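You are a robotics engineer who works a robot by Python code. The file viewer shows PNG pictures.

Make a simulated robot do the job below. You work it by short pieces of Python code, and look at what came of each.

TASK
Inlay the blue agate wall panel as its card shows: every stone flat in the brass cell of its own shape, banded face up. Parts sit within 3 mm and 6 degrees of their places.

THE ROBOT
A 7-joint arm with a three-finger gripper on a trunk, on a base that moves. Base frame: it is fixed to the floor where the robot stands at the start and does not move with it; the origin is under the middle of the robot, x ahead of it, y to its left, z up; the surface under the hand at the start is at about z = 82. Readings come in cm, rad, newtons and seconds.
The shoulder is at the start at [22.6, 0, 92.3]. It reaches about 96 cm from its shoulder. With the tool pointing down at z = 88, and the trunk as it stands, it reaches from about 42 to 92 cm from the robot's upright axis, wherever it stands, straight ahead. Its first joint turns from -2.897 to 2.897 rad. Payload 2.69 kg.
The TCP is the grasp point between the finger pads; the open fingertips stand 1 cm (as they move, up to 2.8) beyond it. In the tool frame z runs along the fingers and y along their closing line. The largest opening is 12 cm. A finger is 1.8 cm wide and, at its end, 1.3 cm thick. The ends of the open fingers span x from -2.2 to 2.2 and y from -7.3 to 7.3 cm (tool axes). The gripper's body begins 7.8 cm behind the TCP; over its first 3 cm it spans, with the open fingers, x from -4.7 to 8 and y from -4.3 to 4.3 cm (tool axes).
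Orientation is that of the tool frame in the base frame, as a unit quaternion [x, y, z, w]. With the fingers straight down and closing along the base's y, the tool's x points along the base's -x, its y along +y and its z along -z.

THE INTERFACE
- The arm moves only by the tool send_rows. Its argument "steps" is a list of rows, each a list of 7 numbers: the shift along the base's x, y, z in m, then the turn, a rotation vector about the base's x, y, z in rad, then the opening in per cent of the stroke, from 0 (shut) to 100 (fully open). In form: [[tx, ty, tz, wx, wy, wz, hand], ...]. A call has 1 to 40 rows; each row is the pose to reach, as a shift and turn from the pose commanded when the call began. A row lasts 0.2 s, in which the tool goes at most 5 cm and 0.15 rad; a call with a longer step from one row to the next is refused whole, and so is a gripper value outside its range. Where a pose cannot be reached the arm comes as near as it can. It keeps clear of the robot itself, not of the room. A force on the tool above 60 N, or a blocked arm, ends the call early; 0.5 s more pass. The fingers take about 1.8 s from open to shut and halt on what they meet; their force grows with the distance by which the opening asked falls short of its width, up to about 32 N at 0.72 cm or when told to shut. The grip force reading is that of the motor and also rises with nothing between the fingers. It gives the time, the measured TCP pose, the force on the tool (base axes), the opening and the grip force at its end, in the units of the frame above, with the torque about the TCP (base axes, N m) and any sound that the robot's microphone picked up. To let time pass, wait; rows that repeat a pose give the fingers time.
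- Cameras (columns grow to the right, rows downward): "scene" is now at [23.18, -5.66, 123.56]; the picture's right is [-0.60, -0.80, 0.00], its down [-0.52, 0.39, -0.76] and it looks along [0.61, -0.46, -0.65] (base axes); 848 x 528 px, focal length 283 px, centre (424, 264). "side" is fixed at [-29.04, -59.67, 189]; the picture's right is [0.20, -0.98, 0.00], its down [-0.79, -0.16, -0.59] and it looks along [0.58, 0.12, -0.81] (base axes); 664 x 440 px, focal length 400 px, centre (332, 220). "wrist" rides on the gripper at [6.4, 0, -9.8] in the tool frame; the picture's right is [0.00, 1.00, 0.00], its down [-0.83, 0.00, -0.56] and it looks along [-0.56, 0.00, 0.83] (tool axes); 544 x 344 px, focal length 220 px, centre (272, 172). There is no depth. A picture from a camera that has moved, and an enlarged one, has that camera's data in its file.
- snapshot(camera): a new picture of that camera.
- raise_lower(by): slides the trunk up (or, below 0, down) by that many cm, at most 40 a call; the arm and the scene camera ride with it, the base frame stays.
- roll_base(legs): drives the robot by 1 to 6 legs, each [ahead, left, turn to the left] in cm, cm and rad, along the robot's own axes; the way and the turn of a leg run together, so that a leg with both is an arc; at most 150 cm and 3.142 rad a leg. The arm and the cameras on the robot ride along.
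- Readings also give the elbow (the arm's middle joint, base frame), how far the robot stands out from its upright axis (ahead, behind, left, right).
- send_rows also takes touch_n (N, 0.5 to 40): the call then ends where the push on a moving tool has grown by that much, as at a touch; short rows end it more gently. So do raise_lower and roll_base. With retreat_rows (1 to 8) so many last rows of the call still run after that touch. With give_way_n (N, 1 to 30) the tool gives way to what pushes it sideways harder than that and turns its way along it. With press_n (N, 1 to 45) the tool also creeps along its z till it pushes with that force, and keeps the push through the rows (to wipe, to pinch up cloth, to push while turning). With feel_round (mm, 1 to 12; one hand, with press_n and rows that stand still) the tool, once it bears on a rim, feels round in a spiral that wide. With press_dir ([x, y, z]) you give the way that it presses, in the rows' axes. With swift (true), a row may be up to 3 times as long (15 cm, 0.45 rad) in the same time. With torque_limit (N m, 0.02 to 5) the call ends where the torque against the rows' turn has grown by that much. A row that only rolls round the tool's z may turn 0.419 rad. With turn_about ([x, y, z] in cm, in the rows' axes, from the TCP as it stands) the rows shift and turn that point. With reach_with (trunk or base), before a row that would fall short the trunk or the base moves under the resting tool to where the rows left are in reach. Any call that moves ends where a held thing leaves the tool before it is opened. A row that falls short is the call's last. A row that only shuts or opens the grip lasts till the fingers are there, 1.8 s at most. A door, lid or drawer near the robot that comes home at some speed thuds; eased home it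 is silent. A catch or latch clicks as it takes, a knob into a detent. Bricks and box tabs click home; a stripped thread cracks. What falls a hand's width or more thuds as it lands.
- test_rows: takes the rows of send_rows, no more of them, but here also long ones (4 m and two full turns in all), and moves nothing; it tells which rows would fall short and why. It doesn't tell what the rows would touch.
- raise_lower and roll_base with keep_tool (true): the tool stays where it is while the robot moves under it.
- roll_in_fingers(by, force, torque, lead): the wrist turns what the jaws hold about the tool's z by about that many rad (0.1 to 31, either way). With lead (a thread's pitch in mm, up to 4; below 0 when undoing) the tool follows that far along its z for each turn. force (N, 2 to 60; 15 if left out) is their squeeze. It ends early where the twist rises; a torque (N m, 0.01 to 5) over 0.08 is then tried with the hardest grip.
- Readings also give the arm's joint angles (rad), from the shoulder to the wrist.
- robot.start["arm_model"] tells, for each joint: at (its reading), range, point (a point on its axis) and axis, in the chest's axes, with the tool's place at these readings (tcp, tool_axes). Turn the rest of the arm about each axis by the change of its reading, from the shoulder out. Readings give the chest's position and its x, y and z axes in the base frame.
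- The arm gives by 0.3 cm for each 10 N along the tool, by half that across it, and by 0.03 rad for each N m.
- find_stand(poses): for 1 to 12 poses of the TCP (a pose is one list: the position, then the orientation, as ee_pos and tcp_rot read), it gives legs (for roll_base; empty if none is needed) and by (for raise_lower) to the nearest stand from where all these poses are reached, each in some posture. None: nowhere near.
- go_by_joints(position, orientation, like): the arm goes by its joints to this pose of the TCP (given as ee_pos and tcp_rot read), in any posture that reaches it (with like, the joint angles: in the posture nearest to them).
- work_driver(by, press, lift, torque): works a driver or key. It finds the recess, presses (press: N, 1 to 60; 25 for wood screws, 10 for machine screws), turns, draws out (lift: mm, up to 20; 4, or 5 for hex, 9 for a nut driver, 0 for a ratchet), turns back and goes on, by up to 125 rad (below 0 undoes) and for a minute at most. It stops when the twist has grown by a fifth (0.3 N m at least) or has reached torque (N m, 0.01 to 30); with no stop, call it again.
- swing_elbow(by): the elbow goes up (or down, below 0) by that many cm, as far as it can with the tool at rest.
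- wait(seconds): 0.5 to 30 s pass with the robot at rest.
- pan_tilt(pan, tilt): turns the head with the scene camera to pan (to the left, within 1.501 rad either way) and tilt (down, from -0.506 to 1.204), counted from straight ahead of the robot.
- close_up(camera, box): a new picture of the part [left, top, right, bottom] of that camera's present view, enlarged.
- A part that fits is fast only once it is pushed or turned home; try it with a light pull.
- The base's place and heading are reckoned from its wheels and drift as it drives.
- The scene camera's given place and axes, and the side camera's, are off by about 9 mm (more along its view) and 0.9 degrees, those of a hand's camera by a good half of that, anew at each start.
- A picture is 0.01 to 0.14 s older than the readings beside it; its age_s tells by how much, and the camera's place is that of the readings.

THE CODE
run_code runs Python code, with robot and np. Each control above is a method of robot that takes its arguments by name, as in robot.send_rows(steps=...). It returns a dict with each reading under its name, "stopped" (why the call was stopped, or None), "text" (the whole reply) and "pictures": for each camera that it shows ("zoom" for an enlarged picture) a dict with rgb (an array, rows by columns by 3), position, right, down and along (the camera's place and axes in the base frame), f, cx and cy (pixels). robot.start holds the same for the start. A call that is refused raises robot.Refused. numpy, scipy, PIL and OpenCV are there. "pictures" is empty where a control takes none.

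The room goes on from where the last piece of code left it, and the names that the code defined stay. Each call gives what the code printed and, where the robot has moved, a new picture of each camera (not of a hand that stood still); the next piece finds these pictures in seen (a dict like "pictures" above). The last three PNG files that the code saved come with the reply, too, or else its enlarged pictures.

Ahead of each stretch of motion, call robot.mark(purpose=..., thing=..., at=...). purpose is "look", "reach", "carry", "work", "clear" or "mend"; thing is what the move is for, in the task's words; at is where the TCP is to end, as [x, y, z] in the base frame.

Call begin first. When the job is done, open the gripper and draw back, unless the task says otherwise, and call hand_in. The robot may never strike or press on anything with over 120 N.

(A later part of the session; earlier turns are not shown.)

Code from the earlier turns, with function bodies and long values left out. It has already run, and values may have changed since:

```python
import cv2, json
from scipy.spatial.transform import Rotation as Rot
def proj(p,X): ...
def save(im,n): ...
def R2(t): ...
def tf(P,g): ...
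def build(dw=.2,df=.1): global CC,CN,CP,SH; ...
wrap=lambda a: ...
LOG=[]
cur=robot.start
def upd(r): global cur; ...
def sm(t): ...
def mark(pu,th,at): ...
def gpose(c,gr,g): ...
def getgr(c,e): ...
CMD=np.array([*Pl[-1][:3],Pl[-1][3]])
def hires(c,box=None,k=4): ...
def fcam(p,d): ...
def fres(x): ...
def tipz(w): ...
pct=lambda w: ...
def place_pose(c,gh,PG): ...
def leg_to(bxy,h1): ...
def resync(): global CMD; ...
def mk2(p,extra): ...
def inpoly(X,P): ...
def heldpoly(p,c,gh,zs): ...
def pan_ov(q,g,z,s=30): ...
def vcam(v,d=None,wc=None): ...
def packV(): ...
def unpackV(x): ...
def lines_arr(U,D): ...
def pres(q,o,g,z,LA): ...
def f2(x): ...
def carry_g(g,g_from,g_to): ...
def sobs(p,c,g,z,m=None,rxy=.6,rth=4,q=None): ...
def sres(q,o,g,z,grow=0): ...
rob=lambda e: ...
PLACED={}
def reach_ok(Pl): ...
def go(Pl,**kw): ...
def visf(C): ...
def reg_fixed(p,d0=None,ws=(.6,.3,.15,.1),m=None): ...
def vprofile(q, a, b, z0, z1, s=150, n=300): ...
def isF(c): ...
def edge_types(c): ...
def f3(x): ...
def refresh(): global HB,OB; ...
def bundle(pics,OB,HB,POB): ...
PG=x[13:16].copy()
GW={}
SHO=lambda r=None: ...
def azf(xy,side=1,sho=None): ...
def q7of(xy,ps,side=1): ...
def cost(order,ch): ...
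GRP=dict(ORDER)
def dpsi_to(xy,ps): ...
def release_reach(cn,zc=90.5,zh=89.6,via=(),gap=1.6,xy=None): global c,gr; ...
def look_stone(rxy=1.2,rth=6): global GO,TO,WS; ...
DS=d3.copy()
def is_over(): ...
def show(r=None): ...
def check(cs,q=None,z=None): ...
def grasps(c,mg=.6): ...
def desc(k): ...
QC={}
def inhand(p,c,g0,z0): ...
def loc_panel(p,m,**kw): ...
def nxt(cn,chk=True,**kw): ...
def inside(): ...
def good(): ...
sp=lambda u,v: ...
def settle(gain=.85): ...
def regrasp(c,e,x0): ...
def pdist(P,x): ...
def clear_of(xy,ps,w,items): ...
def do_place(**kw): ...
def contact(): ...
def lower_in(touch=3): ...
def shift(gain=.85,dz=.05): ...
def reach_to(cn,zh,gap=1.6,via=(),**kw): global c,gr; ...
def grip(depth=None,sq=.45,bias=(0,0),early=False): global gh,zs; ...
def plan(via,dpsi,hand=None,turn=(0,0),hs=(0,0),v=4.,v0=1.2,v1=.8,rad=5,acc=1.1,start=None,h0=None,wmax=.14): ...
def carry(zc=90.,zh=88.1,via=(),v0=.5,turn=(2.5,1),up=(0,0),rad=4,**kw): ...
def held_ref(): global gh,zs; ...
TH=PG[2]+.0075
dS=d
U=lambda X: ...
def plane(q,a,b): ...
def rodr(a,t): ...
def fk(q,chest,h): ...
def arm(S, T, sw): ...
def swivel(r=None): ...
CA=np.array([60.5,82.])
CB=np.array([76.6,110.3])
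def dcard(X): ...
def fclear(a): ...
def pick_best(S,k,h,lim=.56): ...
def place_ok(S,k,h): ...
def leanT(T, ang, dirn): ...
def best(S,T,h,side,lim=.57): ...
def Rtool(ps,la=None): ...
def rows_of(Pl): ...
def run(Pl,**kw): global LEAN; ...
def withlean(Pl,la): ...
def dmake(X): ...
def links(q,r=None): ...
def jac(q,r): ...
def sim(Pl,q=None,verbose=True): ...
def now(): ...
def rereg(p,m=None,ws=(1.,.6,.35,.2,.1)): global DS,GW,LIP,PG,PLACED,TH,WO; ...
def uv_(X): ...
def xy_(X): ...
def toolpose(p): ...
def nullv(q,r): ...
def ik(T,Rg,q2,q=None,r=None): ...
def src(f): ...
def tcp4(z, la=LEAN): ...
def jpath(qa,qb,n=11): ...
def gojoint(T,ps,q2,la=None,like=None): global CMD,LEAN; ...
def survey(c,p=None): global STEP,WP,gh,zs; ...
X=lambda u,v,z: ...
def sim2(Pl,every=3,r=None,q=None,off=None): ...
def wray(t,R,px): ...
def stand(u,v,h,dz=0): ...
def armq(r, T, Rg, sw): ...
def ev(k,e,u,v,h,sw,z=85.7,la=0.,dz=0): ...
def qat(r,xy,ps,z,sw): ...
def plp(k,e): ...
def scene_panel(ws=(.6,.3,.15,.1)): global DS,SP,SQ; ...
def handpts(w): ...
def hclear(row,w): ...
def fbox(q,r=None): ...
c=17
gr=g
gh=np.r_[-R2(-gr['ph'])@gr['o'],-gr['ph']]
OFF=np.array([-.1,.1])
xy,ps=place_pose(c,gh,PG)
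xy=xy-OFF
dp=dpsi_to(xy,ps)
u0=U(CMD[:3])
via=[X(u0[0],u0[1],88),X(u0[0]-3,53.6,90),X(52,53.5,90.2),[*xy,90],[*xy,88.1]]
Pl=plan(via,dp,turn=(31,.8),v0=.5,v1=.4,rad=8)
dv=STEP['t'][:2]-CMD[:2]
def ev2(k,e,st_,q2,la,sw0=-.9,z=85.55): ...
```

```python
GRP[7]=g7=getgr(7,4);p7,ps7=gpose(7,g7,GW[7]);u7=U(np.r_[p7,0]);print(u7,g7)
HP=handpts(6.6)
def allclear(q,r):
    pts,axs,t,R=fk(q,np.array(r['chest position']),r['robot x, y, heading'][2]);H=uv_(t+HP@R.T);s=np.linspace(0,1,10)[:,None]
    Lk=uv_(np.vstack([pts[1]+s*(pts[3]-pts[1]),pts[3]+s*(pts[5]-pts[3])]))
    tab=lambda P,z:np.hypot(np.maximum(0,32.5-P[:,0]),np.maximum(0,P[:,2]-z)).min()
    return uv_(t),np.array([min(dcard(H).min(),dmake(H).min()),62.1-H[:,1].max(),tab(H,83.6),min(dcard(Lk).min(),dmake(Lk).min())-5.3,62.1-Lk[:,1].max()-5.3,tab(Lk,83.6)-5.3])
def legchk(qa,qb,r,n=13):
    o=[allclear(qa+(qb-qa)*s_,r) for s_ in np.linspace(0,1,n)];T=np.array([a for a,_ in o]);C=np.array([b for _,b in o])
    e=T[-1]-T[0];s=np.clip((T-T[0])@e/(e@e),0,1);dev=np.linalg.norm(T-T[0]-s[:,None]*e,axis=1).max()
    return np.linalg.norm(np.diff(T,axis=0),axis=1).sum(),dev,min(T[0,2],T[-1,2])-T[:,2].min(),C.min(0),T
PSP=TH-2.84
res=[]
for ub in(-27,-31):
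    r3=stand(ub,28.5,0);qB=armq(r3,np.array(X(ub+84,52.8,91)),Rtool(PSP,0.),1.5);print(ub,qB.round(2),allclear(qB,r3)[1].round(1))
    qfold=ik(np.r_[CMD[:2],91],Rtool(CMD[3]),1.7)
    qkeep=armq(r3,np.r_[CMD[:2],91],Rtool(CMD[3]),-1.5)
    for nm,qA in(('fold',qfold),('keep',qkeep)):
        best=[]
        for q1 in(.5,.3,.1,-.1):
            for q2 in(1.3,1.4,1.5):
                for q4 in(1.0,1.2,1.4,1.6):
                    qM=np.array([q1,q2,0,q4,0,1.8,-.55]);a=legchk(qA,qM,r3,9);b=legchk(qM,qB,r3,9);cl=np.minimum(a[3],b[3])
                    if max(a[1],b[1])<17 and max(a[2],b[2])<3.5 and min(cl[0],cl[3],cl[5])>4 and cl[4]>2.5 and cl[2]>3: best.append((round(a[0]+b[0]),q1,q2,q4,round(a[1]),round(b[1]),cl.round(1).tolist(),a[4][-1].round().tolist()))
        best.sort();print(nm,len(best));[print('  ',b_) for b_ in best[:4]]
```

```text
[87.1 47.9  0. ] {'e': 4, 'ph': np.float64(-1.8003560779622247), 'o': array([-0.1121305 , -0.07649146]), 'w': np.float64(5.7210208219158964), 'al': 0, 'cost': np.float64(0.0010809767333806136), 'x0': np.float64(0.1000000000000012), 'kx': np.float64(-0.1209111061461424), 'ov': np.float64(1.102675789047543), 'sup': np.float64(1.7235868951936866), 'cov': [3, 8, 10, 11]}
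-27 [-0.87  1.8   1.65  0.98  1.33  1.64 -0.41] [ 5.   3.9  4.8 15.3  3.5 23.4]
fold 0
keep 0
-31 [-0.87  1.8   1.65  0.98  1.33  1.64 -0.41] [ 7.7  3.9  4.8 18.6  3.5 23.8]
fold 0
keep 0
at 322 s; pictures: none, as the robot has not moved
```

```python
ub=-29;r3=stand(ub,28.5,0);qB=armq(r3,np.array(X(ub+84,52.8,91)),Rtool(PSP,0.),1.5);qkeep=armq(r3,np.r_[CMD[:2],91],Rtool(CMD[3]),-1.5)
print(qfold.round(2),qkeep.round(2),qB.round(2))
for nm,qA in(('fold',qfold),('keep',qkeep)):
    for qM in([.2,1.3,0,1.,0,1.8,-.55],[.2,1.4,0,1.,0,1.8,-.55],[.2,1.4,0,1.4,0,1.8,-.55],[0,1.3,0,1.3,0,1.8,-.55]):
        qM=np.array(qM);a=legchk(qA,qM,r3,7);b=legchk(qM,qB,r3,7)
        print(nm,qM,'\n  ',np.round(a[:3],1),a[3].round(1),a[4].round().tolist(),'\n  ',np.round(b[:3],1),b[3].round(1),b[4].round().tolist())
```

```text
[ 1.67  1.7  -1.26  2.36 -1.26  1.69 -0.91] [ 1.26  1.81 -1.49  1.72 -1.32  1.61 -1.09] [-0.87  1.8   1.65  0.98  1.33  1.64 -0.41]
fold [ 0.2   1.3   0.    1.    0.    1.8  -0.55] 
   [62.3 14.4  0. ] [24.5 25.6  7.2 15.7 28.2  8.7] [[22.0, 14.0, 91.0], [28.0, 22.0, 100.0], [30.0, 29.0, 110.0], [30.0, 32.0, 121.0], [29.0, 30.0, 130.0], [31.0, 25.0, 134.0], [38.0, 20.0, 132.0]] 
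   [85.8 21.7  0. ] [ 5.4  3.9  4.8 15.1  3.5  8.7] [[38.0, 20.0, 132.0], [37.0, 12.0, 133.0], [39.0, 6.0, 128.0], [46.0, 6.0, 118.0], [53.0, 15.0, 107.0], [57.0, 31.0, 97.0], [55.0, 53.0, 91.0]]
fold [ 0.2   1.4   0.    1.    0.    1.8  -0.55] 
   [64.3 14.4  0. ] [29.4 24.8  7.2 20.5 28.2 12.1] [[22.0, 14.0, 91.0], [28.0, 22.0, 100.0], [30.0, 29.0, 111.0], [29.0, 33.0, 122.0], [28.0, 31.0, 131.0], [29.0, 26.0, 137.0], [35.0, 20.0, 136.0]] 
   [89.8 23.3  0. ] [ 5.9  3.9  4.8 15.8  3.5 12.1] [[35.0, 20.0, 136.0], [34.0, 12.0, 137.0], [38.0, 6.0, 131.0], [45.0, 6.0, 120.0], [53.0, 14.0, 109.0], [58.0, 31.0, 98.0], [55.0, 53.0, 91.0]]
fold [ 0.2   1.4   0.    1.4   0.    1.8  -0.55] 
   [63.  15.8  0. ] [32.1 21.3  7.2 31.2 28.2 12.1] [[22.0, 14.0, 91.0], [27.0, 23.0, 99.0], [27.0, 31.0, 109.0], [24.0, 36.0, 119.0], [20.0, 35.0, 128.0], [18.0, 30.0, 134.0], [21.0, 23.0, 136.0]] 
   [101.  29.   0.] [ 6.2  3.9  4.8 16.3  3.5 12.1] [[21.0, 23.0, 136.0], [22.0, 13.0, 136.0], [28.0, 5.0, 130.0], [38.0, 3.0, 120.0], [49.0, 11.0, 109.0], [56.0, 29.0, 98.0], [55.0, 53.0, 91.0]]
fold [ 0.    1.3   0.    1.3   0.    1.8  -0.55] 
   [61.6 13.2  0. ] [31.6 19.4  7.2 24.8 28.2  8.5] [[22.0, 14.0, 91.0], [27.0, 24.0, 99.0], [28.0, 32.0, 109.0], [25.0, 37.0, 119.0], [22.0, 37.0, 128.0], [23.0, 33.0, 133.0], [29.0, 29.0, 133.0]] 
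   [91.2 26.8  0. ] [ 6.1  3.9  4.8 15.9  3.5  8.5] [[29.0, 29.0, 133.0], [30.0, 18.0, 134.0], [35.0, 10.0, 128.0], [43.0, 9.0, 119.0], [51.0, 16.0, 107.0], [57.0, 32.0, 97.0], [55.0, 53.0, 91.0]]
keep [ 0.2   1.3   0.    1.    0.    1.8  -0.55] 
   [69.9 19.3  0. ] [17.  20.6  4.8 15.7 28.2  8.7] [[41.0, 10.0, 91.0], [45.0, 23.0, 100.0], [43.0, 33.0, 111.0], [40.0, 37.0, 122.0], [36.0, 35.0, 130.0], [35.0, 28.0, 134.0], [38.0, 20.0, 132.0]] 
   [85.8 21.7  0. ] [ 5.4  3.9  4.8 15.1  3.5  8.7] [[38.0, 20.0, 132.0], [37.0, 12.0, 133.0], [39.0, 6.0, 128.0], [46.0, 6.0, 118.0], [53.0, 15.0, 107.0], [57.0, 31.0, 97.0], [55.0, 53.0, 91.0]]
keep [ 0.2   1.4   0.    1.    0.    1.8  -0.55] 
   [72.9 20.1  0. ] [17.2 20.   4.8 20.5 28.2 12.1] [[41.0, 10.0, 91.0], [45.0, 23.0, 101.0], [43.0, 33.0, 112.0], [39.0, 38.0, 123.0], [35.0, 36.0, 132.0], [33.0, 29.0, 137.0], [35.0, 20.0, 136.0]] 
   [89.8 23.3  0. ] [ 5.9  3.9  4.8 15.8  3.5 12.1] [[35.0, 20.0, 136.0], [34.0, 12.0, 137.0], [38.0, 6.0, 131.0], [45.0, 6.0, 120.0], [53.0, 14.0, 109.0], [58.0, 31.0, 98.0], [55.0, 53.0, 91.0]]
keep [ 0.2   1.4   0.    1.4   0.    1.8  -0.55] 
   [77.8 22.5  0. ] [17.3 16.1  4.8 28.7 28.2 12.1] [[41.0, 10.0, 91.0], [43.0, 25.0, 100.0], [40.0, 36.0, 111.0], [33.0, 41.0, 121.0], [26.0, 40.0, 130.0], [21.0, 33.0, 136.0], [21.0, 23.0, 136.0]] 
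   [101.  29.   0.] [ 6.2  3.9  4.8 16.3  3.5 12.1] [[21.0, 23.0, 136.0], [22.0, 13.0, 136.0], [28.0, 5.0, 130.0], [38.0, 3.0, 120.0], [49.0, 11.0, 109.0], [56.0, 29.0, 98.0], [55.0, 53.0, 91.0]]
keep [ 0.    1.3   0.    1.3   0.    1.8  -0.55] 
   [75.1 19.3  0. ] [17.3 13.3  4.8 24.8 28.2  8.5] [[41.0, 10.0, 91.0], [44.0, 26.0, 100.0], [40.0, 38.0, 110.0], [34.0, 44.0, 121.0], [28.0, 42.0, 129.0], [26.0, 36.0, 134.0], [29.0, 29.0, 133.0]] 
   [91.2 26.8  0. ] [ 6.1  3.9  4.8 15.9  3.5  8.5] [[29.0, 29.0, 133.0], [30.0, 18.0, 134.0], [35.0, 10.0, 128.0], [43.0, 9.0, 119.0], [51.0, 16.0, 107.0], [57.0, 32.0, 97.0], [55.0, 53.0, 91.0]]
at 322 s; pictures: none, as the robot has not moved
```

```python
desc(7)
sc=fcam(hires('scene',[630,230,848,528],3),DS);im=sc['rgb'].copy()
pts,axs,t,R=fk(np.array(cur['joint angles']),np.array(cur['chest position']),cur['robot x, y, heading'][2]);a_=axs[4];b_=axs[5];n_=np.cross(a_,b_);n_*=np.sign(n_[2])
def ln(o,col,l0=4,l1=24):
    P=proj(sc,np.array([pts[5]-l0*a_+o,pts[5]-l1*a_+o]));cv2.line(im,tuple(P[0].astype(int)),tuple(P[1].astype(int)),col,1,cv2.LINE_AA)
for sb in(-1,1):
    for sn in(-1,1): ln(sb*2.75*b_+sn*3.5*n_,(255,0,0))
ln(-4.1*n_,(255,255,0));ln(0*n_,(0,255,0),0,36)
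save(im,'a.png')
sd=fcam(robot.close_up(camera='side',box=[130,140,270,330])['pictures']['zoom'],dS);sc=sd;im=sd['rgb'].copy()
for sb in(-1,1):
    for sn in(-1,1): ln(sb*2.75*b_+sn*3.5*n_,(255,0,0))
ln(0*n_,(0,255,0),0,36);save(im,'b.png')
```

```text
7 e4 cost 0.0 w 5.7 al 0 x0 0.10 kx -0.12 ov 1.1 sup 1.7 [3, 8, 10, 11]
7 e3 cost 0.4 w 5.4 al 0 x0 0.55 kx 0.84 ov 1.2 sup 1.3 [6, 8, 10, 12]
7 e0 cost 0.4 w 5.9 al 0 x0 0.10 kx -0.19 ov 0.9 sup 1.0 [3, 6, 8, 10, 11]
7 e6 cost 1.8 w 5.2 al 17 x0 0.40 kx -0.50 ov 1.7 sup 1.2 [6, 8]
at 322 s; pictures: a.png, b.png
```

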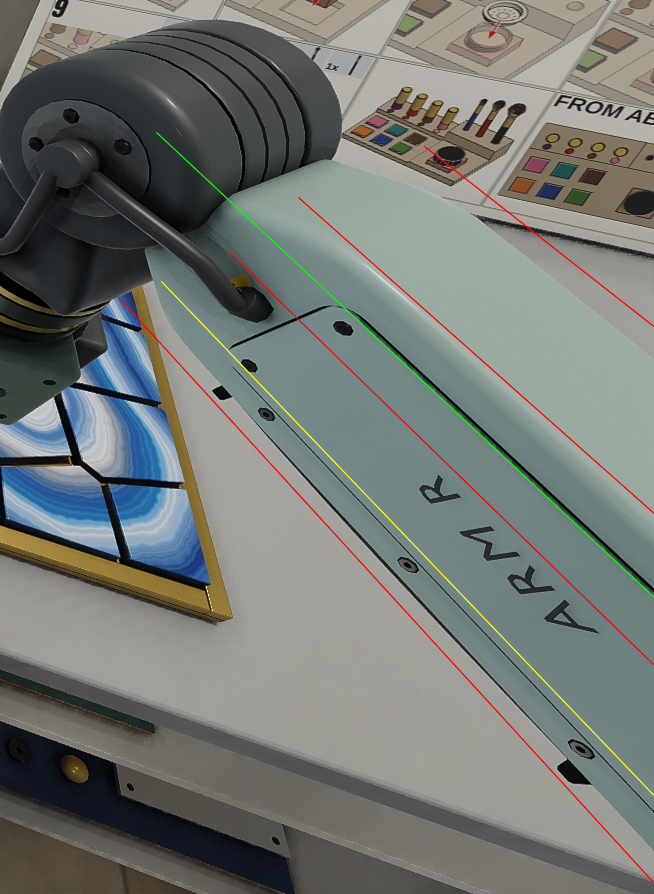

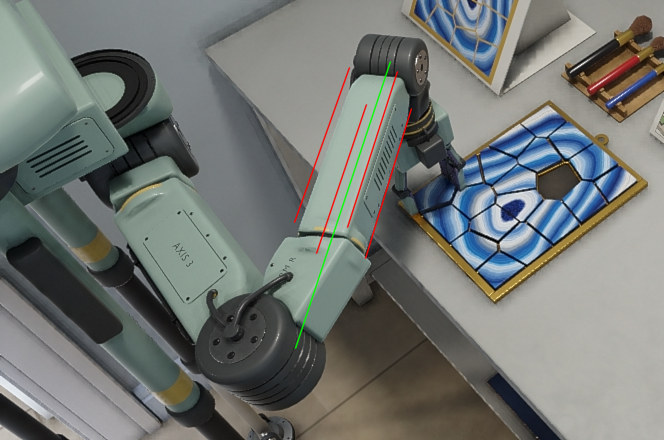

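```python
def Rt2(ps,la,lb): return rodr([0,0,1],ps)@rodr([1,0,0],lb)@rodr([0,1,0],la)@np.diag([-1.,1,-1])
def ev3(e,st_,q2,la,lb=0,z=85.62):
    r=stand(*st_);p_,ps_=gpose(7,getgr(7,e),GW[7]);Rg=Rt2(ps_,la,lb);T=np.r_[p_-Rg[:2,2]*2.7,z];q=armq(r,T,Rg,-.9)
    if q is None: return None
    q=ik(T,Rg,q2,q,r);return q,links(q,r),fbox(q,r)
for st_ in[(9,28.5,-.2),(9,26,-.15),(9,29,-.1),(12,28.5,-.25),(14,28.5,-.3)]:
    r=stand(*st_);qp=armq(r,np.r_[plp(7,4)[0],87],Rtool(plp(7,4)[1],0.),-1.35);print(st_,'place q',qp.round(2) if qp is not None else None)
    for e,la,lb in((4,0,0),(4,-.085,0),(4,-.12,0),(4,-.085,-.04),(4,-.085,.04),(0,.085,0),(0,.12,0)):
        o=[]
        for q2 in(2.15,2.10,2.06,2.0):
            R_=ev3(e,st_,q2,la,lb);o.append('%.1f/%.1f'%(R_[1]['fore'],R_[2][0]))
        print('   ',e,la,lb,o,R_[0].round(2),'hand %.1f'%R_[1]['hand'])
```

```text
(9, 28.5, -0.2) place q [ 1.8   1.9  -1.48  2.32 -1.27  1.41 -1.02]
    4 0 0 ['4.8/0.5', '4.5/0.2', '4.1/0.0', '3.6/0.0'] [-0.    2.   -1.99  1.33 -1.04  1.3  -0.01] hand 4.5
    4 -0.085 0 ['5.1/0.8', '4.8/0.5', '4.4/0.2', '3.8/0.0'] [-0.08  2.   -2.06  1.24 -0.99  1.39 -0.05] hand 3.8
    4 -0.12 0 ['5.2/0.9', '4.9/0.6', '4.5/0.2', '3.9/0.0'] [-0.12  2.   -2.09  1.19 -0.97  1.42 -0.07] hand 3.5
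    4 -0.085 -0.04 ['5.4/1.1', '5.0/0.8', '4.6/0.4', '4.0/0.0'] [-0.09  2.   -2.08  1.2  -0.93  1.39 -0.1 ] hand 3.3
    4 -0.085 0.04 ['4.8/0.5', '4.5/0.2', '4.2/0.0', '3.6/0.0'] [-0.08  2.   -2.04  1.27 -1.04  1.38 -0.01] hand 4.1
    0 0.085 0 ['5.4/1.2', '5.1/0.9', '4.7/0.5', '4.0/0.0'] [-0.09  2.   -2.08  1.2  -0.93  1.38 -2.78] hand 3.5
    0 0.12 0 ['5.6/1.4', '5.2/1.0', '4.8/0.7', '4.1/0.0'] [-0.12  2.   -2.13  1.15 -0.89  1.41 -2.81] hand 3.1
(9, 26, -0.15) place q [ 1.84  1.9  -1.47  2.36 -1.27  1.41 -0.98]
    4 0 0 ['4.8/0.5', '4.5/0.2', '4.2/0.0', '3.6/0.0'] [ 0.01  2.   -2.    1.32 -1.03  1.3  -0.  ] hand 4.5
    4 -0.085 0 ['5.1/0.8', '4.8/0.5', '4.5/0.2', '3.8/0.0'] [-0.07  2.   -2.08  1.21 -0.98  1.39 -0.05] hand 3.8
    4 -0.12 0 ['5.2/0.9', '4.9/0.6', '4.5/0.3', '3.9/0.0'] [-0.11  2.   -2.11  1.17 -0.95  1.42 -0.06] hand 3.5
    4 -0.085 -0.04 ['5.4/1.2', '5.0/0.8', '4.7/0.5', '4.0/0.0'] [-0.08  2.   -2.1   1.18 -0.92  1.39 -0.09] hand 3.3
    4 -0.085 0.04 ['4.8/0.5', '4.5/0.2', '4.2/0.0', '3.7/0.0'] [-0.07  2.   -2.06  1.24 -1.03  1.39 -0.  ] hand 4.1
    0 0.085 0 ['5.4/1.2', '5.1/0.9', '4.7/0.5', '4.0/0.0'] [-0.07  2.   -2.1   1.18 -0.92  1.38 -2.77] hand 3.5
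    0 0.12 0 ['5.5/1.4', '5.2/1.0', '4.8/0.7', '4.1/0.1'] [-0.11  2.   -2.15  1.13 -0.87  1.41 -2.8 ] hand 3.1
(9, 29, -0.1) place q [ 1.93  1.9  -1.5   2.27 -1.27  1.42 -1.1 ]
    4 0 0 ['4.8/0.5', '4.5/0.2', '4.2/0.0', '3.6/0.0'] [ 0.18  2.   -1.96  1.4  -1.06  1.3  -0.02] hand 4.5
    4 -0.085 0 ['5.2/0.9', '4.9/0.6', '4.5/0.2', '3.8/0.0'] [ 0.1   2.   -2.01  1.31 -1.03  1.39 -0.05] hand 3.8
    4 -0.12 0 ['5.3/1.0', '5.0/0.7', '4.6/0.3', '3.9/0.0'] [ 0.07  2.   -2.04  1.27 -1.01  1.42 -0.06] hand 3.5
    4 -0.085 -0.04 ['5.5/1.3', '5.1/0.9', '4.7/0.5', '4.0/0.0'] [ 0.1   2.   -2.03  1.28 -0.97  1.39 -0.09] hand 3.3
    4 -0.085 0.04 ['4.9/0.6', '4.6/0.2', '4.3/0.0', '3.6/0.0'] [ 0.11  2.   -1.99  1.34 -1.08  1.38 -0.01] hand 4.1
    0 0.085 0 ['5.5/1.3', '5.1/0.9', '4.7/0.6', '4.0/0.0'] [ 0.1   2.   -2.03  1.28 -0.97  1.38 -2.77] hand 3.5
    0 0.12 0 ['5.7/1.5', '5.3/1.1', '4.9/0.7', '4.2/0.1'] [ 0.06  2.   -2.07  1.23 -0.94  1.41 -2.8 ] hand 3.1
(12, 28.5, -0.25) place q [ 1.83  1.9  -1.45  2.41 -1.26  1.41 -1.02]
    4 0 0 ['5.4/1.0', '5.1/0.7', '4.8/0.4', '4.2/0.0'] [-0.03  2.   -1.94  1.44 -1.08  1.3   0.08] hand 4.5
    4 -0.085 0 ['5.8/1.4', '5.5/1.1', '5.1/0.8', '4.5/0.2'] [-0.1   2.   -1.99  1.34 -1.03  1.39  0.04] hand 3.8
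    4 -0.12 0 ['5.9/1.5', '5.5/1.2', '5.2/0.9', '4.5/0.2'] [-0.14  2.   -2.02  1.3  -1.01  1.42  0.03] hand 3.5
    4 -0.085 -0.04 ['6.0/1.7', '5.7/1.4', '5.3/1.0', '4.6/0.4'] [-0.11  2.   -2.01  1.31 -0.98  1.38  0.  ] hand 3.3
    4 -0.085 0.04 ['5.5/1.1', '5.2/0.8', '4.9/0.5', '4.3/0.0'] [-0.1   2.   -1.98  1.37 -1.08  1.39  0.08] hand 4.1
    0 0.085 0 ['6.1/1.8', '5.7/1.4', '5.4/1.1', '4.7/0.4'] [-0.1   2.   -2.01  1.31 -0.99  1.38 -2.68] hand 3.5
    0 0.12 0 ['6.3/2.0', '5.9/1.6', '5.5/1.3', '4.8/0.6'] [-0.13  2.   -2.04  1.27 -0.95  1.41 -2.71] hand 3.1
(14, 28.5, -0.3) place q [ 1.84  1.9  -1.42  2.47 -1.25  1.41 -1.01]
    4 0 0 ['5.8/1.4', '5.5/1.1', '5.2/0.8', '4.6/0.3'] [-0.08  2.   -1.91  1.48 -1.1   1.3   0.14] hand 4.5
    4 -0.085 0 ['6.2/1.8', '5.9/1.5', '5.6/1.2', '4.9/0.6'] [-0.15  2.   -1.96  1.39 -1.05  1.38  0.1 ] hand 3.8
    4 -0.12 0 ['6.3/1.9', '6.0/1.6', '5.7/1.3', '5.0/0.7'] [-0.18  2.   -1.99  1.35 -1.03  1.42  0.08] hand 3.5
    4 -0.085 -0.04 ['6.5/2.1', '6.2/1.8', '5.8/1.5', '5.1/0.8'] [-0.15  2.   -1.98  1.37 -1.    1.38  0.06] hand 3.3
    4 -0.085 0.04 ['5.9/1.5', '5.6/1.2', '5.3/0.9', '4.7/0.3'] [-0.15  2.   -1.95  1.42 -1.1   1.39  0.14] hand 4.1
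    0 0.085 0 ['6.6/2.2', '6.2/1.9', '5.8/1.5', '5.1/0.9'] [-0.15  2.   -1.98  1.37 -1.    1.37 -2.62] hand 3.5
    0 0.12 0 ['6.8/2.4', '6.4/2.1', '6.0/1.7', '5.3/1.0'] [-0.18  2.   -2.01  1.32 -0.97  1.4  -2.65] hand 3.1
at 322 s; pictures: none, as the robot has not moved
```

```python
for L_ in LOG:
    if L_['stopped'] and 'base' in L_['stopped'].lower() or (L_['stopped'] and 'scan' in L_['stopped']): print(L_['clock'],L_['stopped'],L_['robot x, y, heading'],L_['stands out'])
s=robot.close_up(camera='scene',box=[290,320,800,528])['pictures']['zoom'];save(s['rgb'],'a.png');SU=fcam(s,DS)
s2=robot.close_up(camera='side',box=[130,200,430,440])['pictures']['zoom'];save(s2['rgb'],'b.png');SV=fcam(s2,dS)
for st_ in[(12,28.5,-.25),(14,28.5,-.3)]:
    print(robot.find_stand(poses=[[*map(float,np.r_[p7,86]),*map(float,Rot.from_matrix(Rtool(ps7,0.)).as_quat())]])['text']);break
```

```text
227.8 stopped in leg 1: the robot was blocked (the scanner: something stands in the base's way); the commanded pose is now the measured one [16.58, 8.11, -0.757] [63.3, 30.6, 30.6, 37.6]
legs: [[15.0, 0.0, 0.0], [0.0, 0.0, 0.262]]
by: 0.0
at 322 s; pictures: scene, wrist, side, a.png, b.png
```

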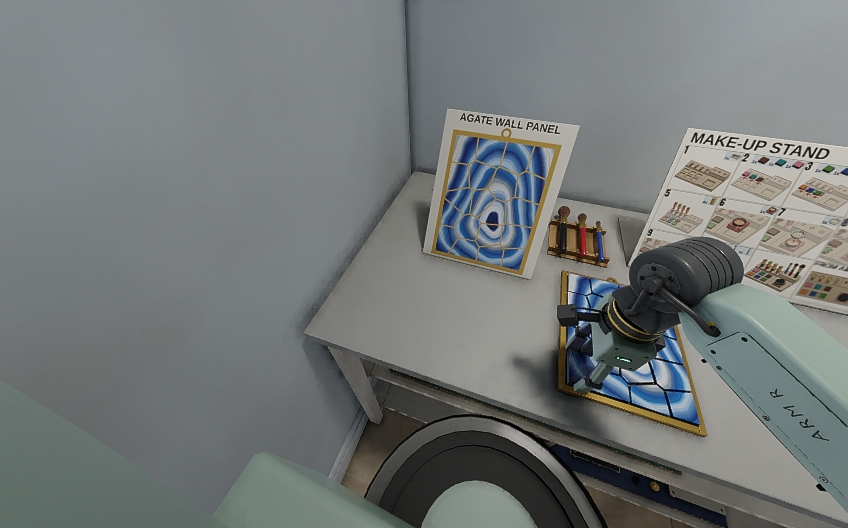

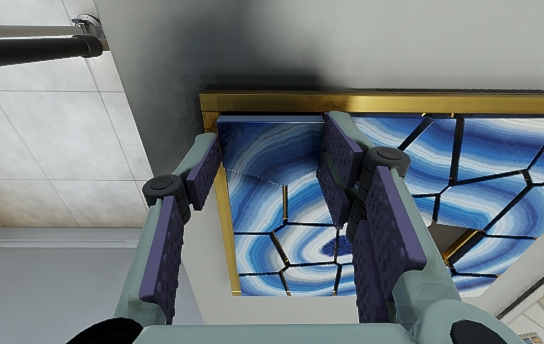

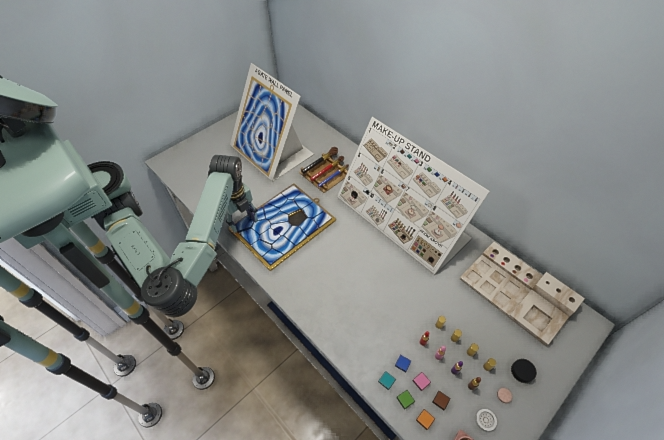

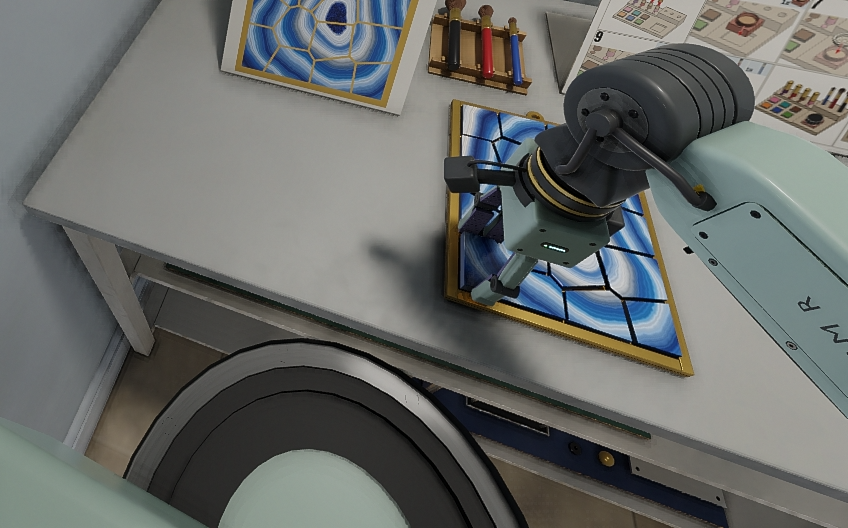

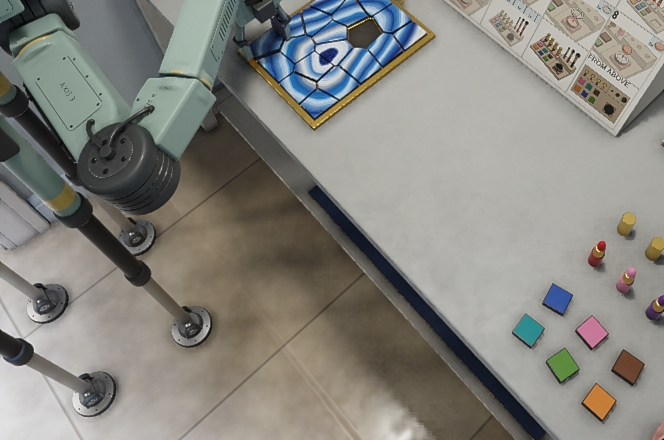

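```python
B4=(8.7,27,0.);r4=stand(*B4);hc=cur['robot x, y, heading'];h4=r4['robot x, y, heading'];dh=h4[2]-hc[2]
pre=lambda P:np.r_[np.array(hc[:2])+R2(-dh)@(np.array(P[:2])-h4[:2]),P[2]]
E0=np.array(X(58,53.3,94));PSP=TH+.5-np.pi;P0=pre(E0);print(U(P0))
st=CMD.copy();h0=pct(cur['grip_width']+.6)
Pa=plan([[*st[:2],91],P0],wrap(PSP-dh-st[3]),hand=pct(g7['w']+1.2),turn=(2.5,.5),hs=(2,2),v0=.5,h0=h0,rad=4);print(len(Pa));qa=sim2(Pa,5);print(robot.test_rows(steps=rows_of(Pa))['text'])
LA=-.085;Rg=Rtool(ps7,LA);T7=lambda z:np.r_[p7-Rg[:2,2]*2.7,z]
Pb=plan([X(80,53.3,94),X(85,52.,93.5),T7(92.5)],wrap(ps7-PSP),turn=(23,0),start=np.r_[E0,PSP],h0=pct(g7['w']+1.2),rad=3,v1=.6)
Pb=np.c_[Pb,LA*sm(np.clip((np.arange(len(Pb))-(len(Pb)-7))/6,0,1))]
for q2 in(qa[1],1.85,1.75):
    q0=ik(E0,Rtool(PSP,0.),q2,qa,r4);print('start',q0.round(2),{k:round(float(v),1) for k,v in links(q0,r4).items()});qb=sim2(Pb,3 if q2==qa[1] else 0,r4,q0);print(qb.round(2),fbox(qb,r4))
print(np.array([np.r_[U(r_[:3]),hclear(r_,g7['w']+1.2)] for r_ in Pb]).round(1))
qc=ik(T7(88.2),Rg,2.0,qb,r4);print([round(links(qb+(qc-qb)*s_,r4)['fore'],1) for s_ in np.linspace(0,1,6)])
```

```text
[42.1 50.5 94. ]
14
4 [41.6 20.2 91.8] {'fore': 33.0, 'foreM': 48.7, 'elb': 58.0, 'wrist': 33.0, 'hand': 20.6, 'Ez': 113.4} [ 1.44  1.82 -1.22  2.46 -1.15  1.59 -0.31]
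9 [41.9 39.7 93.2] {'fore': 33.4, 'foreM': 49.9, 'elb': 43.4, 'wrist': 22.3, 'hand': 15.2, 'Ez': 121.8} [ 0.81  2.09 -1.31  2.36 -1.03  1.38  0.83]
13 [42.1 50.5 94. ] {'fore': 31.9, 'foreM': 45.5, 'elb': 33.9, 'wrist': 11.5, 'hand': 5.6, 'Ez': 120.3} [ 0.41  2.04 -1.39  2.17 -1.08  1.45  1.27]
min {'fore': 31.9, 'foreM': 43.0, 'elb': 33.9, 'wrist': 11.5, 'hand': 5.6, 'Ez': 106.7}
every row is in reach
start [ 0.42  2.04 -1.39  2.17 -1.08  1.45  1.27] {'fore': 16.5, 'foreM': 33.2, 'elb': 17.8, 'wrist': 8.8, 'hand': 2.8, 'Ez': 120.3, 'q2': 2.0}
2 [65.5 53.3 94. ] {'fore': 13.5, 'foreM': 31.0, 'elb': 16.0, 'wrist': 8.8, 'hand': 2.8, 'Ez': 118.3} [ 0.41  1.99 -1.45  1.99 -1.14  1.51  1.09]
5 [76.5 53.3 94. ] {'fore': 7.5, 'foreM': 29.9, 'elb': 13.6, 'wrist': 8.8, 'hand': 2.1, 'Ez': 116.2} [ 0.34  1.93 -1.54  1.65 -1.21  1.57  0.82]
8 [84.5 51.7 93.5] {'fore': 5.6, 'foreM': 29.8, 'elb': 11.3, 'wrist': 9.7, 'hand': 2.7, 'Ez': 114.0} [ 0.25  1.87 -1.59  1.33 -1.25  1.66  0.38]
11 [87.2 48.1 92.5] {'fore': 4.4, 'foreM': 28.8, 'elb': 10.7, 'wrist': 9.9, 'hand': 3.8, 'Ez': 113.0} [ 0.26  1.85 -1.6   1.25 -1.3   1.71  0.01]
min {'fore': 4.4, 'foreM': 28.8, 'elb': 10.7, 'wrist': 8.8, 'hand': 2.1, 'Ez': 113.0}
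[ 0.26  1.85 -1.6   1.25 -1.3   1.71  0.01] (np.float64(0.8), np.float64(8.6), np.float64(0.0))
start [ 0.37  1.85 -1.3   2.17 -1.19  1.63  1.35] {'fore': 10.1, 'foreM': 29.1, 'elb': 12.2, 'wrist': 8.8, 'hand': 2.8, 'Ez': 114.1, 'q2': 1.9}
min {'fore': 2.4, 'foreM': 27.1, 'elb': 8.8, 'wrist': 8.8, 'hand': 2.1, 'Ez': 110.3}
[ 0.26  1.76 -1.48  1.25 -1.42  1.8   0.03] (np.float64(0.0), np.float64(8.6), np.float64(0.0))
start [ 0.34  1.75 -1.25  2.17 -1.24  1.73  1.39] {'fore': 7.4, 'foreM': 27.8, 'elb': 9.6, 'wrist': 8.8, 'hand': 2.8, 'Ez': 110.8, 'q2': 1.8}
min {'fore': 1.2, 'foreM': 26.0, 'elb': 7.8, 'wrist': 8.8, 'hand': 2.1, 'Ez': 108.8}
[ 0.25  1.71 -1.41  1.25 -1.48  1.85  0.04] (np.float64(0.0), np.float64(8.6), np.float64(0.0))
[[59.6 53.3 94.   5.3  2.8 29.7]
 [62.1 53.3 94.   4.2  2.8 27.2]
 [65.5 53.3 94.   2.8  2.8 23.8]
 [69.2 53.3 94.   2.3  2.8 20.1]
 [72.9 53.3 94.   3.2  2.8 16.4]
 [76.5 53.3 94.   3.5  2.8 12.7]
 [80.1 53.1 93.9  4.5  3.   9.1]
 [82.7 52.6 93.7  5.8  2.8  6.5]
 [84.5 51.7 93.5  7.1  2.7  5.1]
 [85.8 50.5 93.1  7.4  3.   4.4]
 [86.7 49.  92.7  7.9  3.8  4.1]
 [87.2 48.1 92.5  8.4  4.4  3.8]]
[np.float64(1.2), np.float64(2.3), np.float64(3.2), np.float64(3.9), np.float64(4.5), np.float64(5.1)]
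at 322 s; pictures: scene, wrist, side
```

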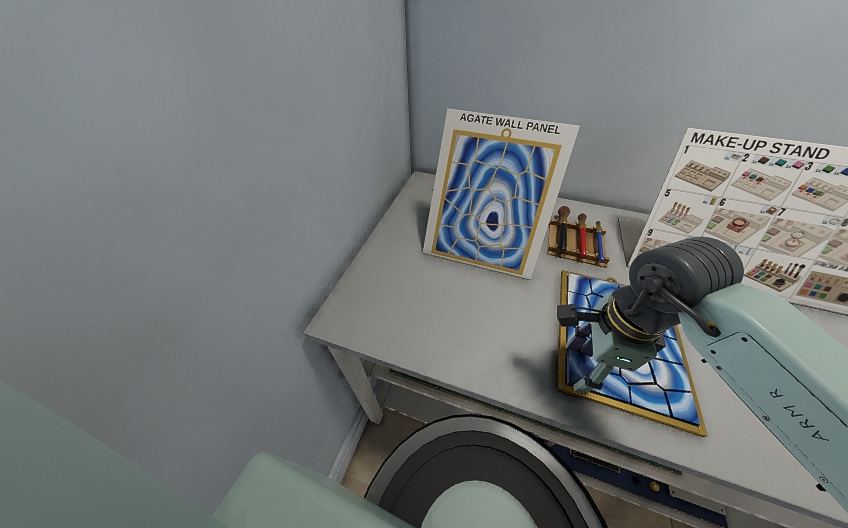

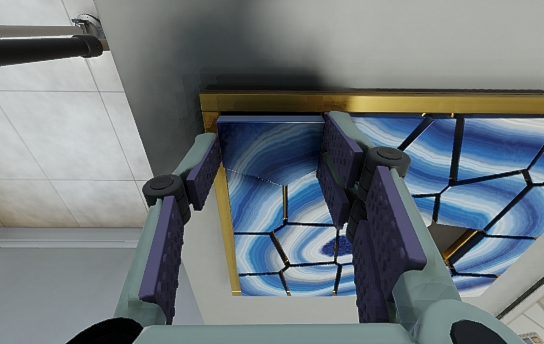

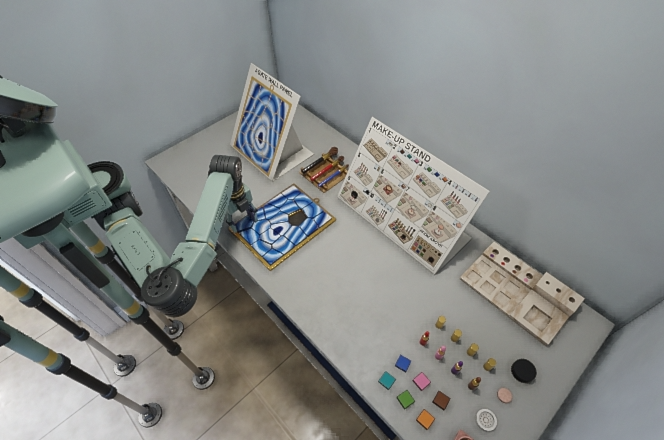

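```python
bu=U(np.r_[hc[:2],0]);B4=(8.7,float(uv_(np.r_[hc[:2],0])[1]),hc[2]-TH);r4=stand(*B4);roll=B4[0]-uv_(np.r_[hc[:2],0])[0];print(B4,roll)
E0=np.array(X(75.5,53.4,94));P0=np.array(X(75.5-roll,53.4,94))
Pa=plan([[*st[:2],91],X(48,50,93.3),P0],wrap(PSP-st[3]),hand=pct(g7['w']+1.2),turn=(2.5,6),hs=(2,2),v0=.5,h0=h0,rad=9);print(len(Pa));qa=sim2(Pa,4);print(robot.test_rows(steps=rows_of(Pa))['text'])
print(np.array([hclear(r_,g7['w']+1.2) for r_ in Pa]).min(0).round(1),np.array([hclear(np.r_[X(u_,53.4,94),PSP],g7['w']+1.2) for u_ in np.arange(58,76,1.)]).min(0).round(1))
HP=handpts(g7['w']+1.2)
for q2 in(1.8,1.9,2.0):
    q0=ik(E0,Rtool(PSP,0.),q2,qa,r4);qc=ik(T7(88.3),Rg,2.0,q0,r4);print(q2,q0.round(2),qc.round(2))
    for s_ in np.linspace(0,1,7):
        qq=q0+(qc-q0)*s_;t_,cl=allclear(qq,r4);print('   ',t_.round(1),cl[:2].round(1),round(links(qq,r4)['fore'],1),[float(a) for a in fbox(qq,r4)])
for q2 in(2.15,2.1,2.06,2.0): qq=ik(T7(85.62),Rg,q2,qc,r4);print(q2,round(links(qq,r4)['fore'],2),fbox(qq,r4))
```

```text
(8.7, 27.647317104486945, np.float64(-0.0689577816173369)) 17.576108520105315
16
3 [42.5 16.9 91.4] {'fore': 32.0, 'foreM': 46.3, 'elb': 58.8, 'wrist': 32.0, 'hand': 19.9, 'Ez': 111.2} [ 1.49  1.76 -1.24  2.41 -1.2   1.64 -0.54]
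7 [45.1 32.4 92.3] {'fore': 30.2, 'foreM': 49.3, 'elb': 47.7, 'wrist': 29.6, 'hand': 17.1, 'Ez': 119.2} [ 1.02  2.   -1.32  2.35 -1.09  1.43  0.28]
11 [49.  47.6 93.2] {'fore': 27.4, 'foreM': 45.1, 'elb': 35.0, 'wrist': 14.4, 'hand': 7.9, 'Ez': 120.1} [ 0.49  2.05 -1.47  2.05 -1.1   1.43  0.91]
15 [57.9 53.4 94. ] {'fore': 21.3, 'foreM': 43.7, 'elb': 30.3, 'wrist': 8.6, 'hand': 2.5, 'Ez': 118.0} [ 0.25  1.99 -1.59  1.66 -1.15  1.52  0.83]
min {'fore': 21.3, 'foreM': 43.0, 'elb': 30.3, 'wrist': 8.6, 'hand': 2.5, 'Ez': 106.7}
every row is in reach
[ 6.   2.7 31.3] [ 2.3  2.7 14.2]
1.8 [ 0.24  1.8  -1.41  1.66 -1.33  1.7   0.89] [ 0.13  2.   -1.95  1.27 -1.04  1.46 -0.05]
    [75.5 53.4 94. ] [3.3 2.7] 6.5 [2.0, 6.6, 2.0]
    [76.9 53.1 92.4] [4.1 2. ] 5.2 [1.1, 6.0, 1.5]
    [78.5 52.6 90.9] [4.8 1.8] 4.2 [0.7, 5.8, 1.3]
    [80.3 51.9 89.8] [5.6 1.9] 3.9 [0.1, 5.8, 1.2]
    [82.4 50.9 88.9] [6.4 2.4] 4.0 [0.0, 5.9, 1.4]
    [84.7 49.6 88.4] [7.9 3.2] 4.4 [0.4, 6.5, 1.7]
    [87.2 48.1 88.3] [8.8 4.4] 5.1 [1.0, 7.5, 2.2]
1.9 [ 0.25  1.9  -1.5   1.66 -1.24  1.6   0.86] [ 0.13  2.   -1.95  1.27 -1.04  1.46 -0.05]
    [75.5 53.4 94. ] [3.3 2.7] 7.5 [3.4, 6.5, 4.1]
    [77.2 53.  92.6] [3.9 2.3] 6.0 [2.4, 5.9, 3.4]
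    [79.  52.4 91.3] [4.5 2.2] 5.1 [1.6, 5.6, 2.9]
    [80.9 51.6 90.2] [5.2 2.4] 4.7 [0.9, 5.6, 2.5]
    [82.9 50.6 89.3] [6.2 2.8] 4.7 [0.6, 5.8, 2.3]
    [85.  49.4 88.7] [7.8 3.5] 4.8 [0.7, 6.4, 2.2]
    [87.2 48.1 88.3] [8.8 4.4] 5.1 [1.0, 7.5, 2.2]
2.0 [ 0.25  2.   -1.59  1.66 -1.14  1.51  0.83] [ 0.13  2.   -1.95  1.27 -1.04  1.46 -0.05]
    [75.5 53.4 94. ] [3.3 2.7] 8.3 [4.2, 6.4, 6.4]
    [77.4 52.9 92.9] [3.7 2.5] 6.9 [3.2, 5.9, 5.5]
    [79.4 52.2 91.8] [4.4 2.5] 5.9 [2.4, 5.6, 4.7]
    [81.3 51.4 90.7] [4.9 2.7] 5.5 [1.6, 5.5, 3.9]
    [83.3 50.4 89.8] [6.  3.1] 5.3 [1.2, 5.7, 3.3]
    [85.2 49.3 89. ] [7.7 3.7] 5.2 [1.1, 6.4, 2.7]
    [87.2 48.1 88.3] [8.8 4.4] 5.1 [1.0, 7.5, 2.2]
2.15 5.17 (np.float64(0.9), np.float64(7.7), np.float64(5.4))
2.1 4.81 (np.float64(0.5), np.float64(7.6), np.float64(4.1))
2.06 4.46 (np.float64(0.2), np.float64(7.5), np.float64(3.0))
2.0 3.8 (np.float64(0.0), np.float64(7.5), np.float64(1.5))
at 322 s; pictures: scene, wrist, side
```

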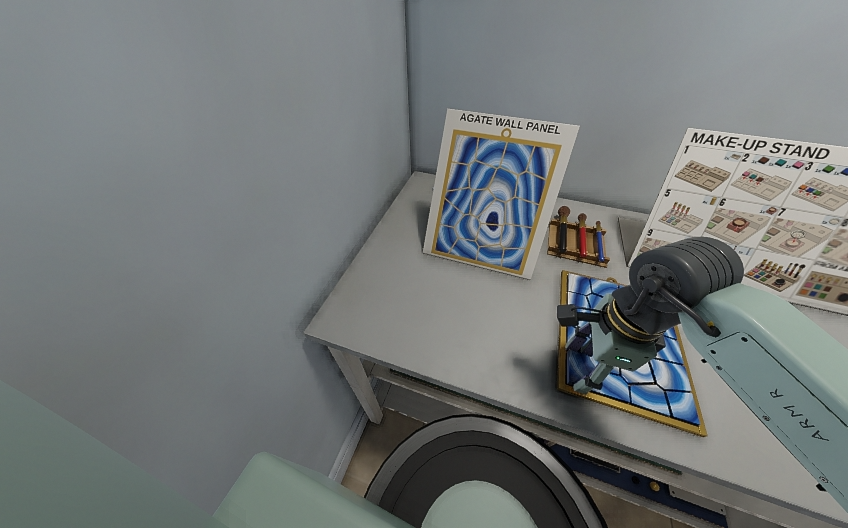

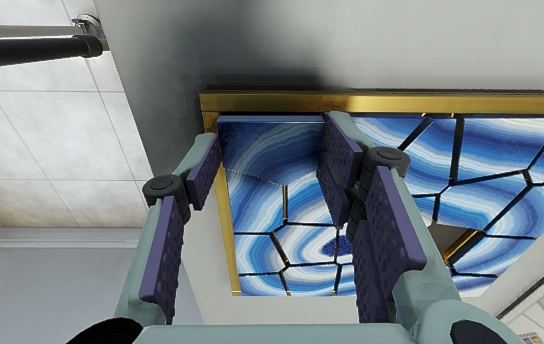

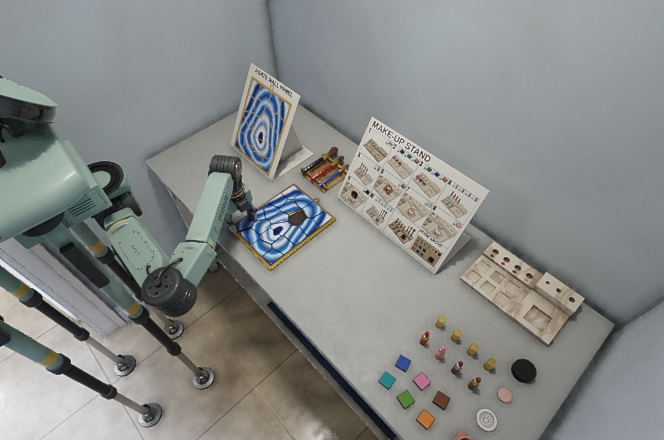

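```python
mark('clear','stone for cell 17',[*st[:2],91]);run(np.array([np.r_[st,h0]]));PLACED[17]=np.r_[tf(CC[17],PG),PG[2]]
c=7;gr=g7;mark('reach','stone for cell 7',P0);run(Pa);now()
s3=robot.close_up(camera='side',box=[225,175,345,275])['pictures']['zoom'];save(s3['rgb'],'b.png')
save(np.hstack(check([17,13,10])),'a.png')
```

```text
t 322.2 pos [39.48, -15.26, 86.54] psi -2.170 tilt [-0.001  0.006] F [0.5, 0.4, -0.3] w 6.62 gf 0.1 q7 -0.897 elb [3.64, -14.36, 105.94] trunk 0.3 
{'stops so far': 1}
t 325.8 pos [77.69, 11.41, 93.89] psi 3.046 tilt [-0.002  0.006] F [0.4, 0.0, -0.7] w 6.88 gf 0.0 q7 0.866 elb [49.71, -11.01, 114.56] trunk 0.3 
{'stops so far': 1}
now {'fore': 20.71, 'foreM': 40.73, 'elb': 27.4, 'wrist': 8.75, 'hand': 2.64, 'Ez': 114.56, 'q2': 1.88} uv [57.9 53.3 93.9] sw -1.39 [0.248, 1.883, -1.489, 1.665, -1.246, 1.616, 0.866]
reg [-0.399  0.321  0.201  0.001 -0.001 -0.002] 233 [0.001 0.004]
placed 17 off [-0.64  0.67] deg -16.7 sc 0.7 grow -0.000 [None, None, None, -0.0, -0.0]
placed 13 off [-5.9   3.85] deg -9.2 sc 0.6 grow -0.000 [None, 0.0, None, None]
placed 10 off [-0.09 -0.57] deg 1.8 sc 1.3 grow -0.001 [None, -0.0, 0.01, -0.0, 0.0]
at 326 s; pictures: scene, wrist, side, b.png, a.png
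```

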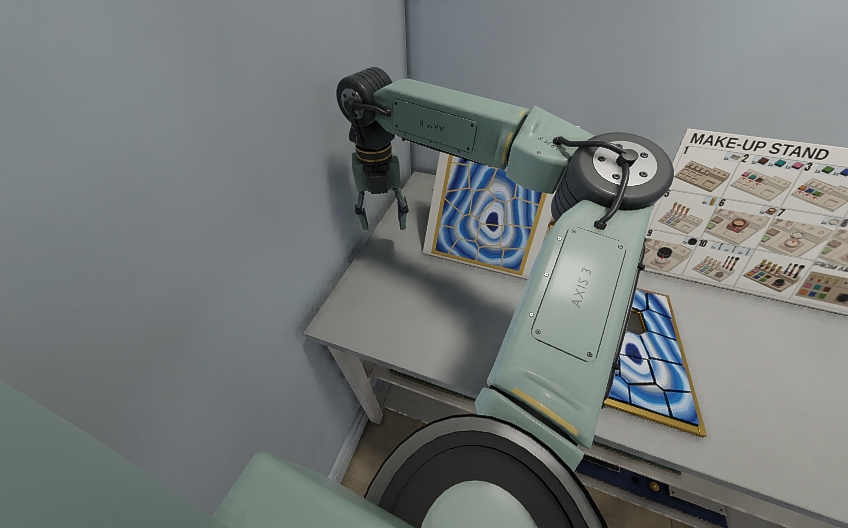

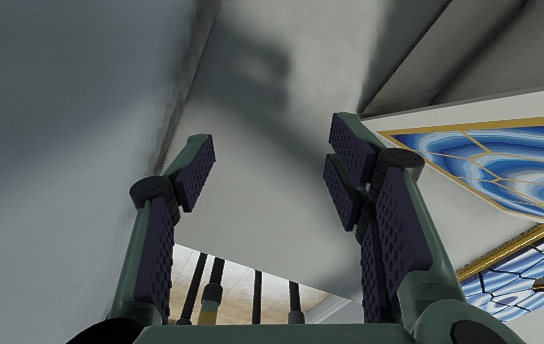

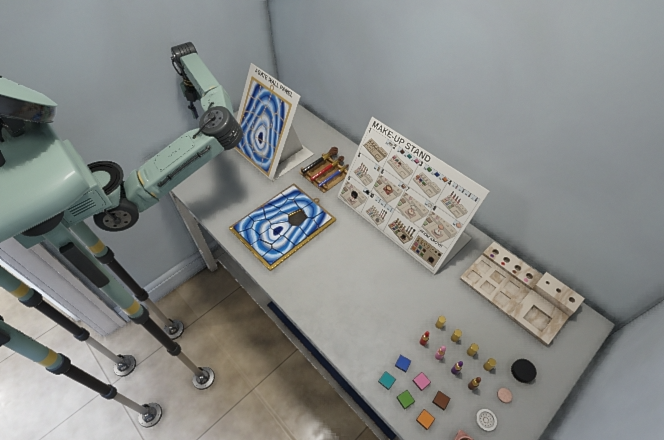

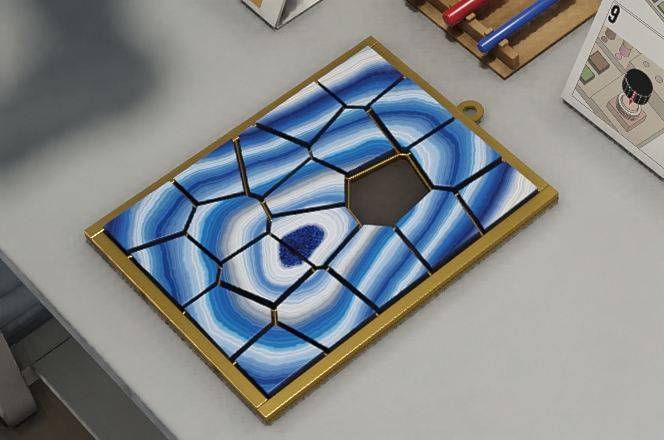

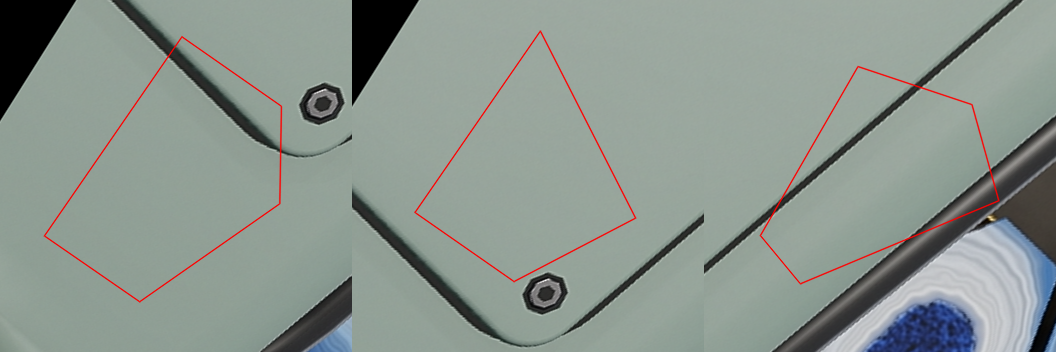

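```python
mark('reach','stone for cell 7',E0);upd(robot.swing_elbow(by=5.5));now()
leg=leg_to(xy_(np.array(B4[:2],float)),cur['robot x, y, heading'][2]);print(leg)
upd(robot.roll_base(legs=[leg],touch_n=8));show();resync();now();print(cur['stopped'],U(np.r_[cur['robot x, y, heading'][:2],0]),cur['robot x, y, heading'][2]-TH)
sc=fcam(robot.snapshot(camera='scene')['pictures']['scene'],DS);im=sc['rgb'].copy()
for P in(X(CA[0],45.35,CA[1]),X(CB[0],45.35,CB[1]),X(CB[0],18.9,CB[1]),X(CA[0],18.9,CA[1])): cv2.circle(im,tuple(np.round(proj(sc,np.array([P]))[0]-.5).astype(int)),2,(255,0,0),-1)
save(im,'b.png')
```

```text
now {'fore': 21.4, 'foreM': 45.45, 'elb': 31.9, 'wrist': 8.72, 'hand': 2.61, 'Ez': 119.84, 'q2': 2.05} uv [57.8 53.2 93.9] sw -1.16 [0.25, 2.054, -1.646, 1.672, -1.093, 1.454, 0.801]
[17.53433633529182, 1.211049128393891, 0.0]
t 330.9 pos [92.16, 1.43, 93.97] psi 3.046 tilt [0.    0.006] F [0.6, 0.0, -1.0] w 6.88 gf 0.1 q7 0.803 elb [62.84, -19.6, 119.81] trunk 0.2 
{'stops so far': 1}
now {'fore': 8.56, 'foreM': 32.54, 'elb': 16.72, 'wrist': 8.99, 'hand': 2.05, 'Ez': 119.9, 'q2': 2.05} uv [75.4 53.1 94. ] sw -1.16 [0.25, 2.053, -1.646, 1.672, -1.094, 1.454, 0.803]
None [ 9.  27.5  0. ] -0.0709577816173369
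at 331 s; pictures: scene, wrist, side, b.png
```

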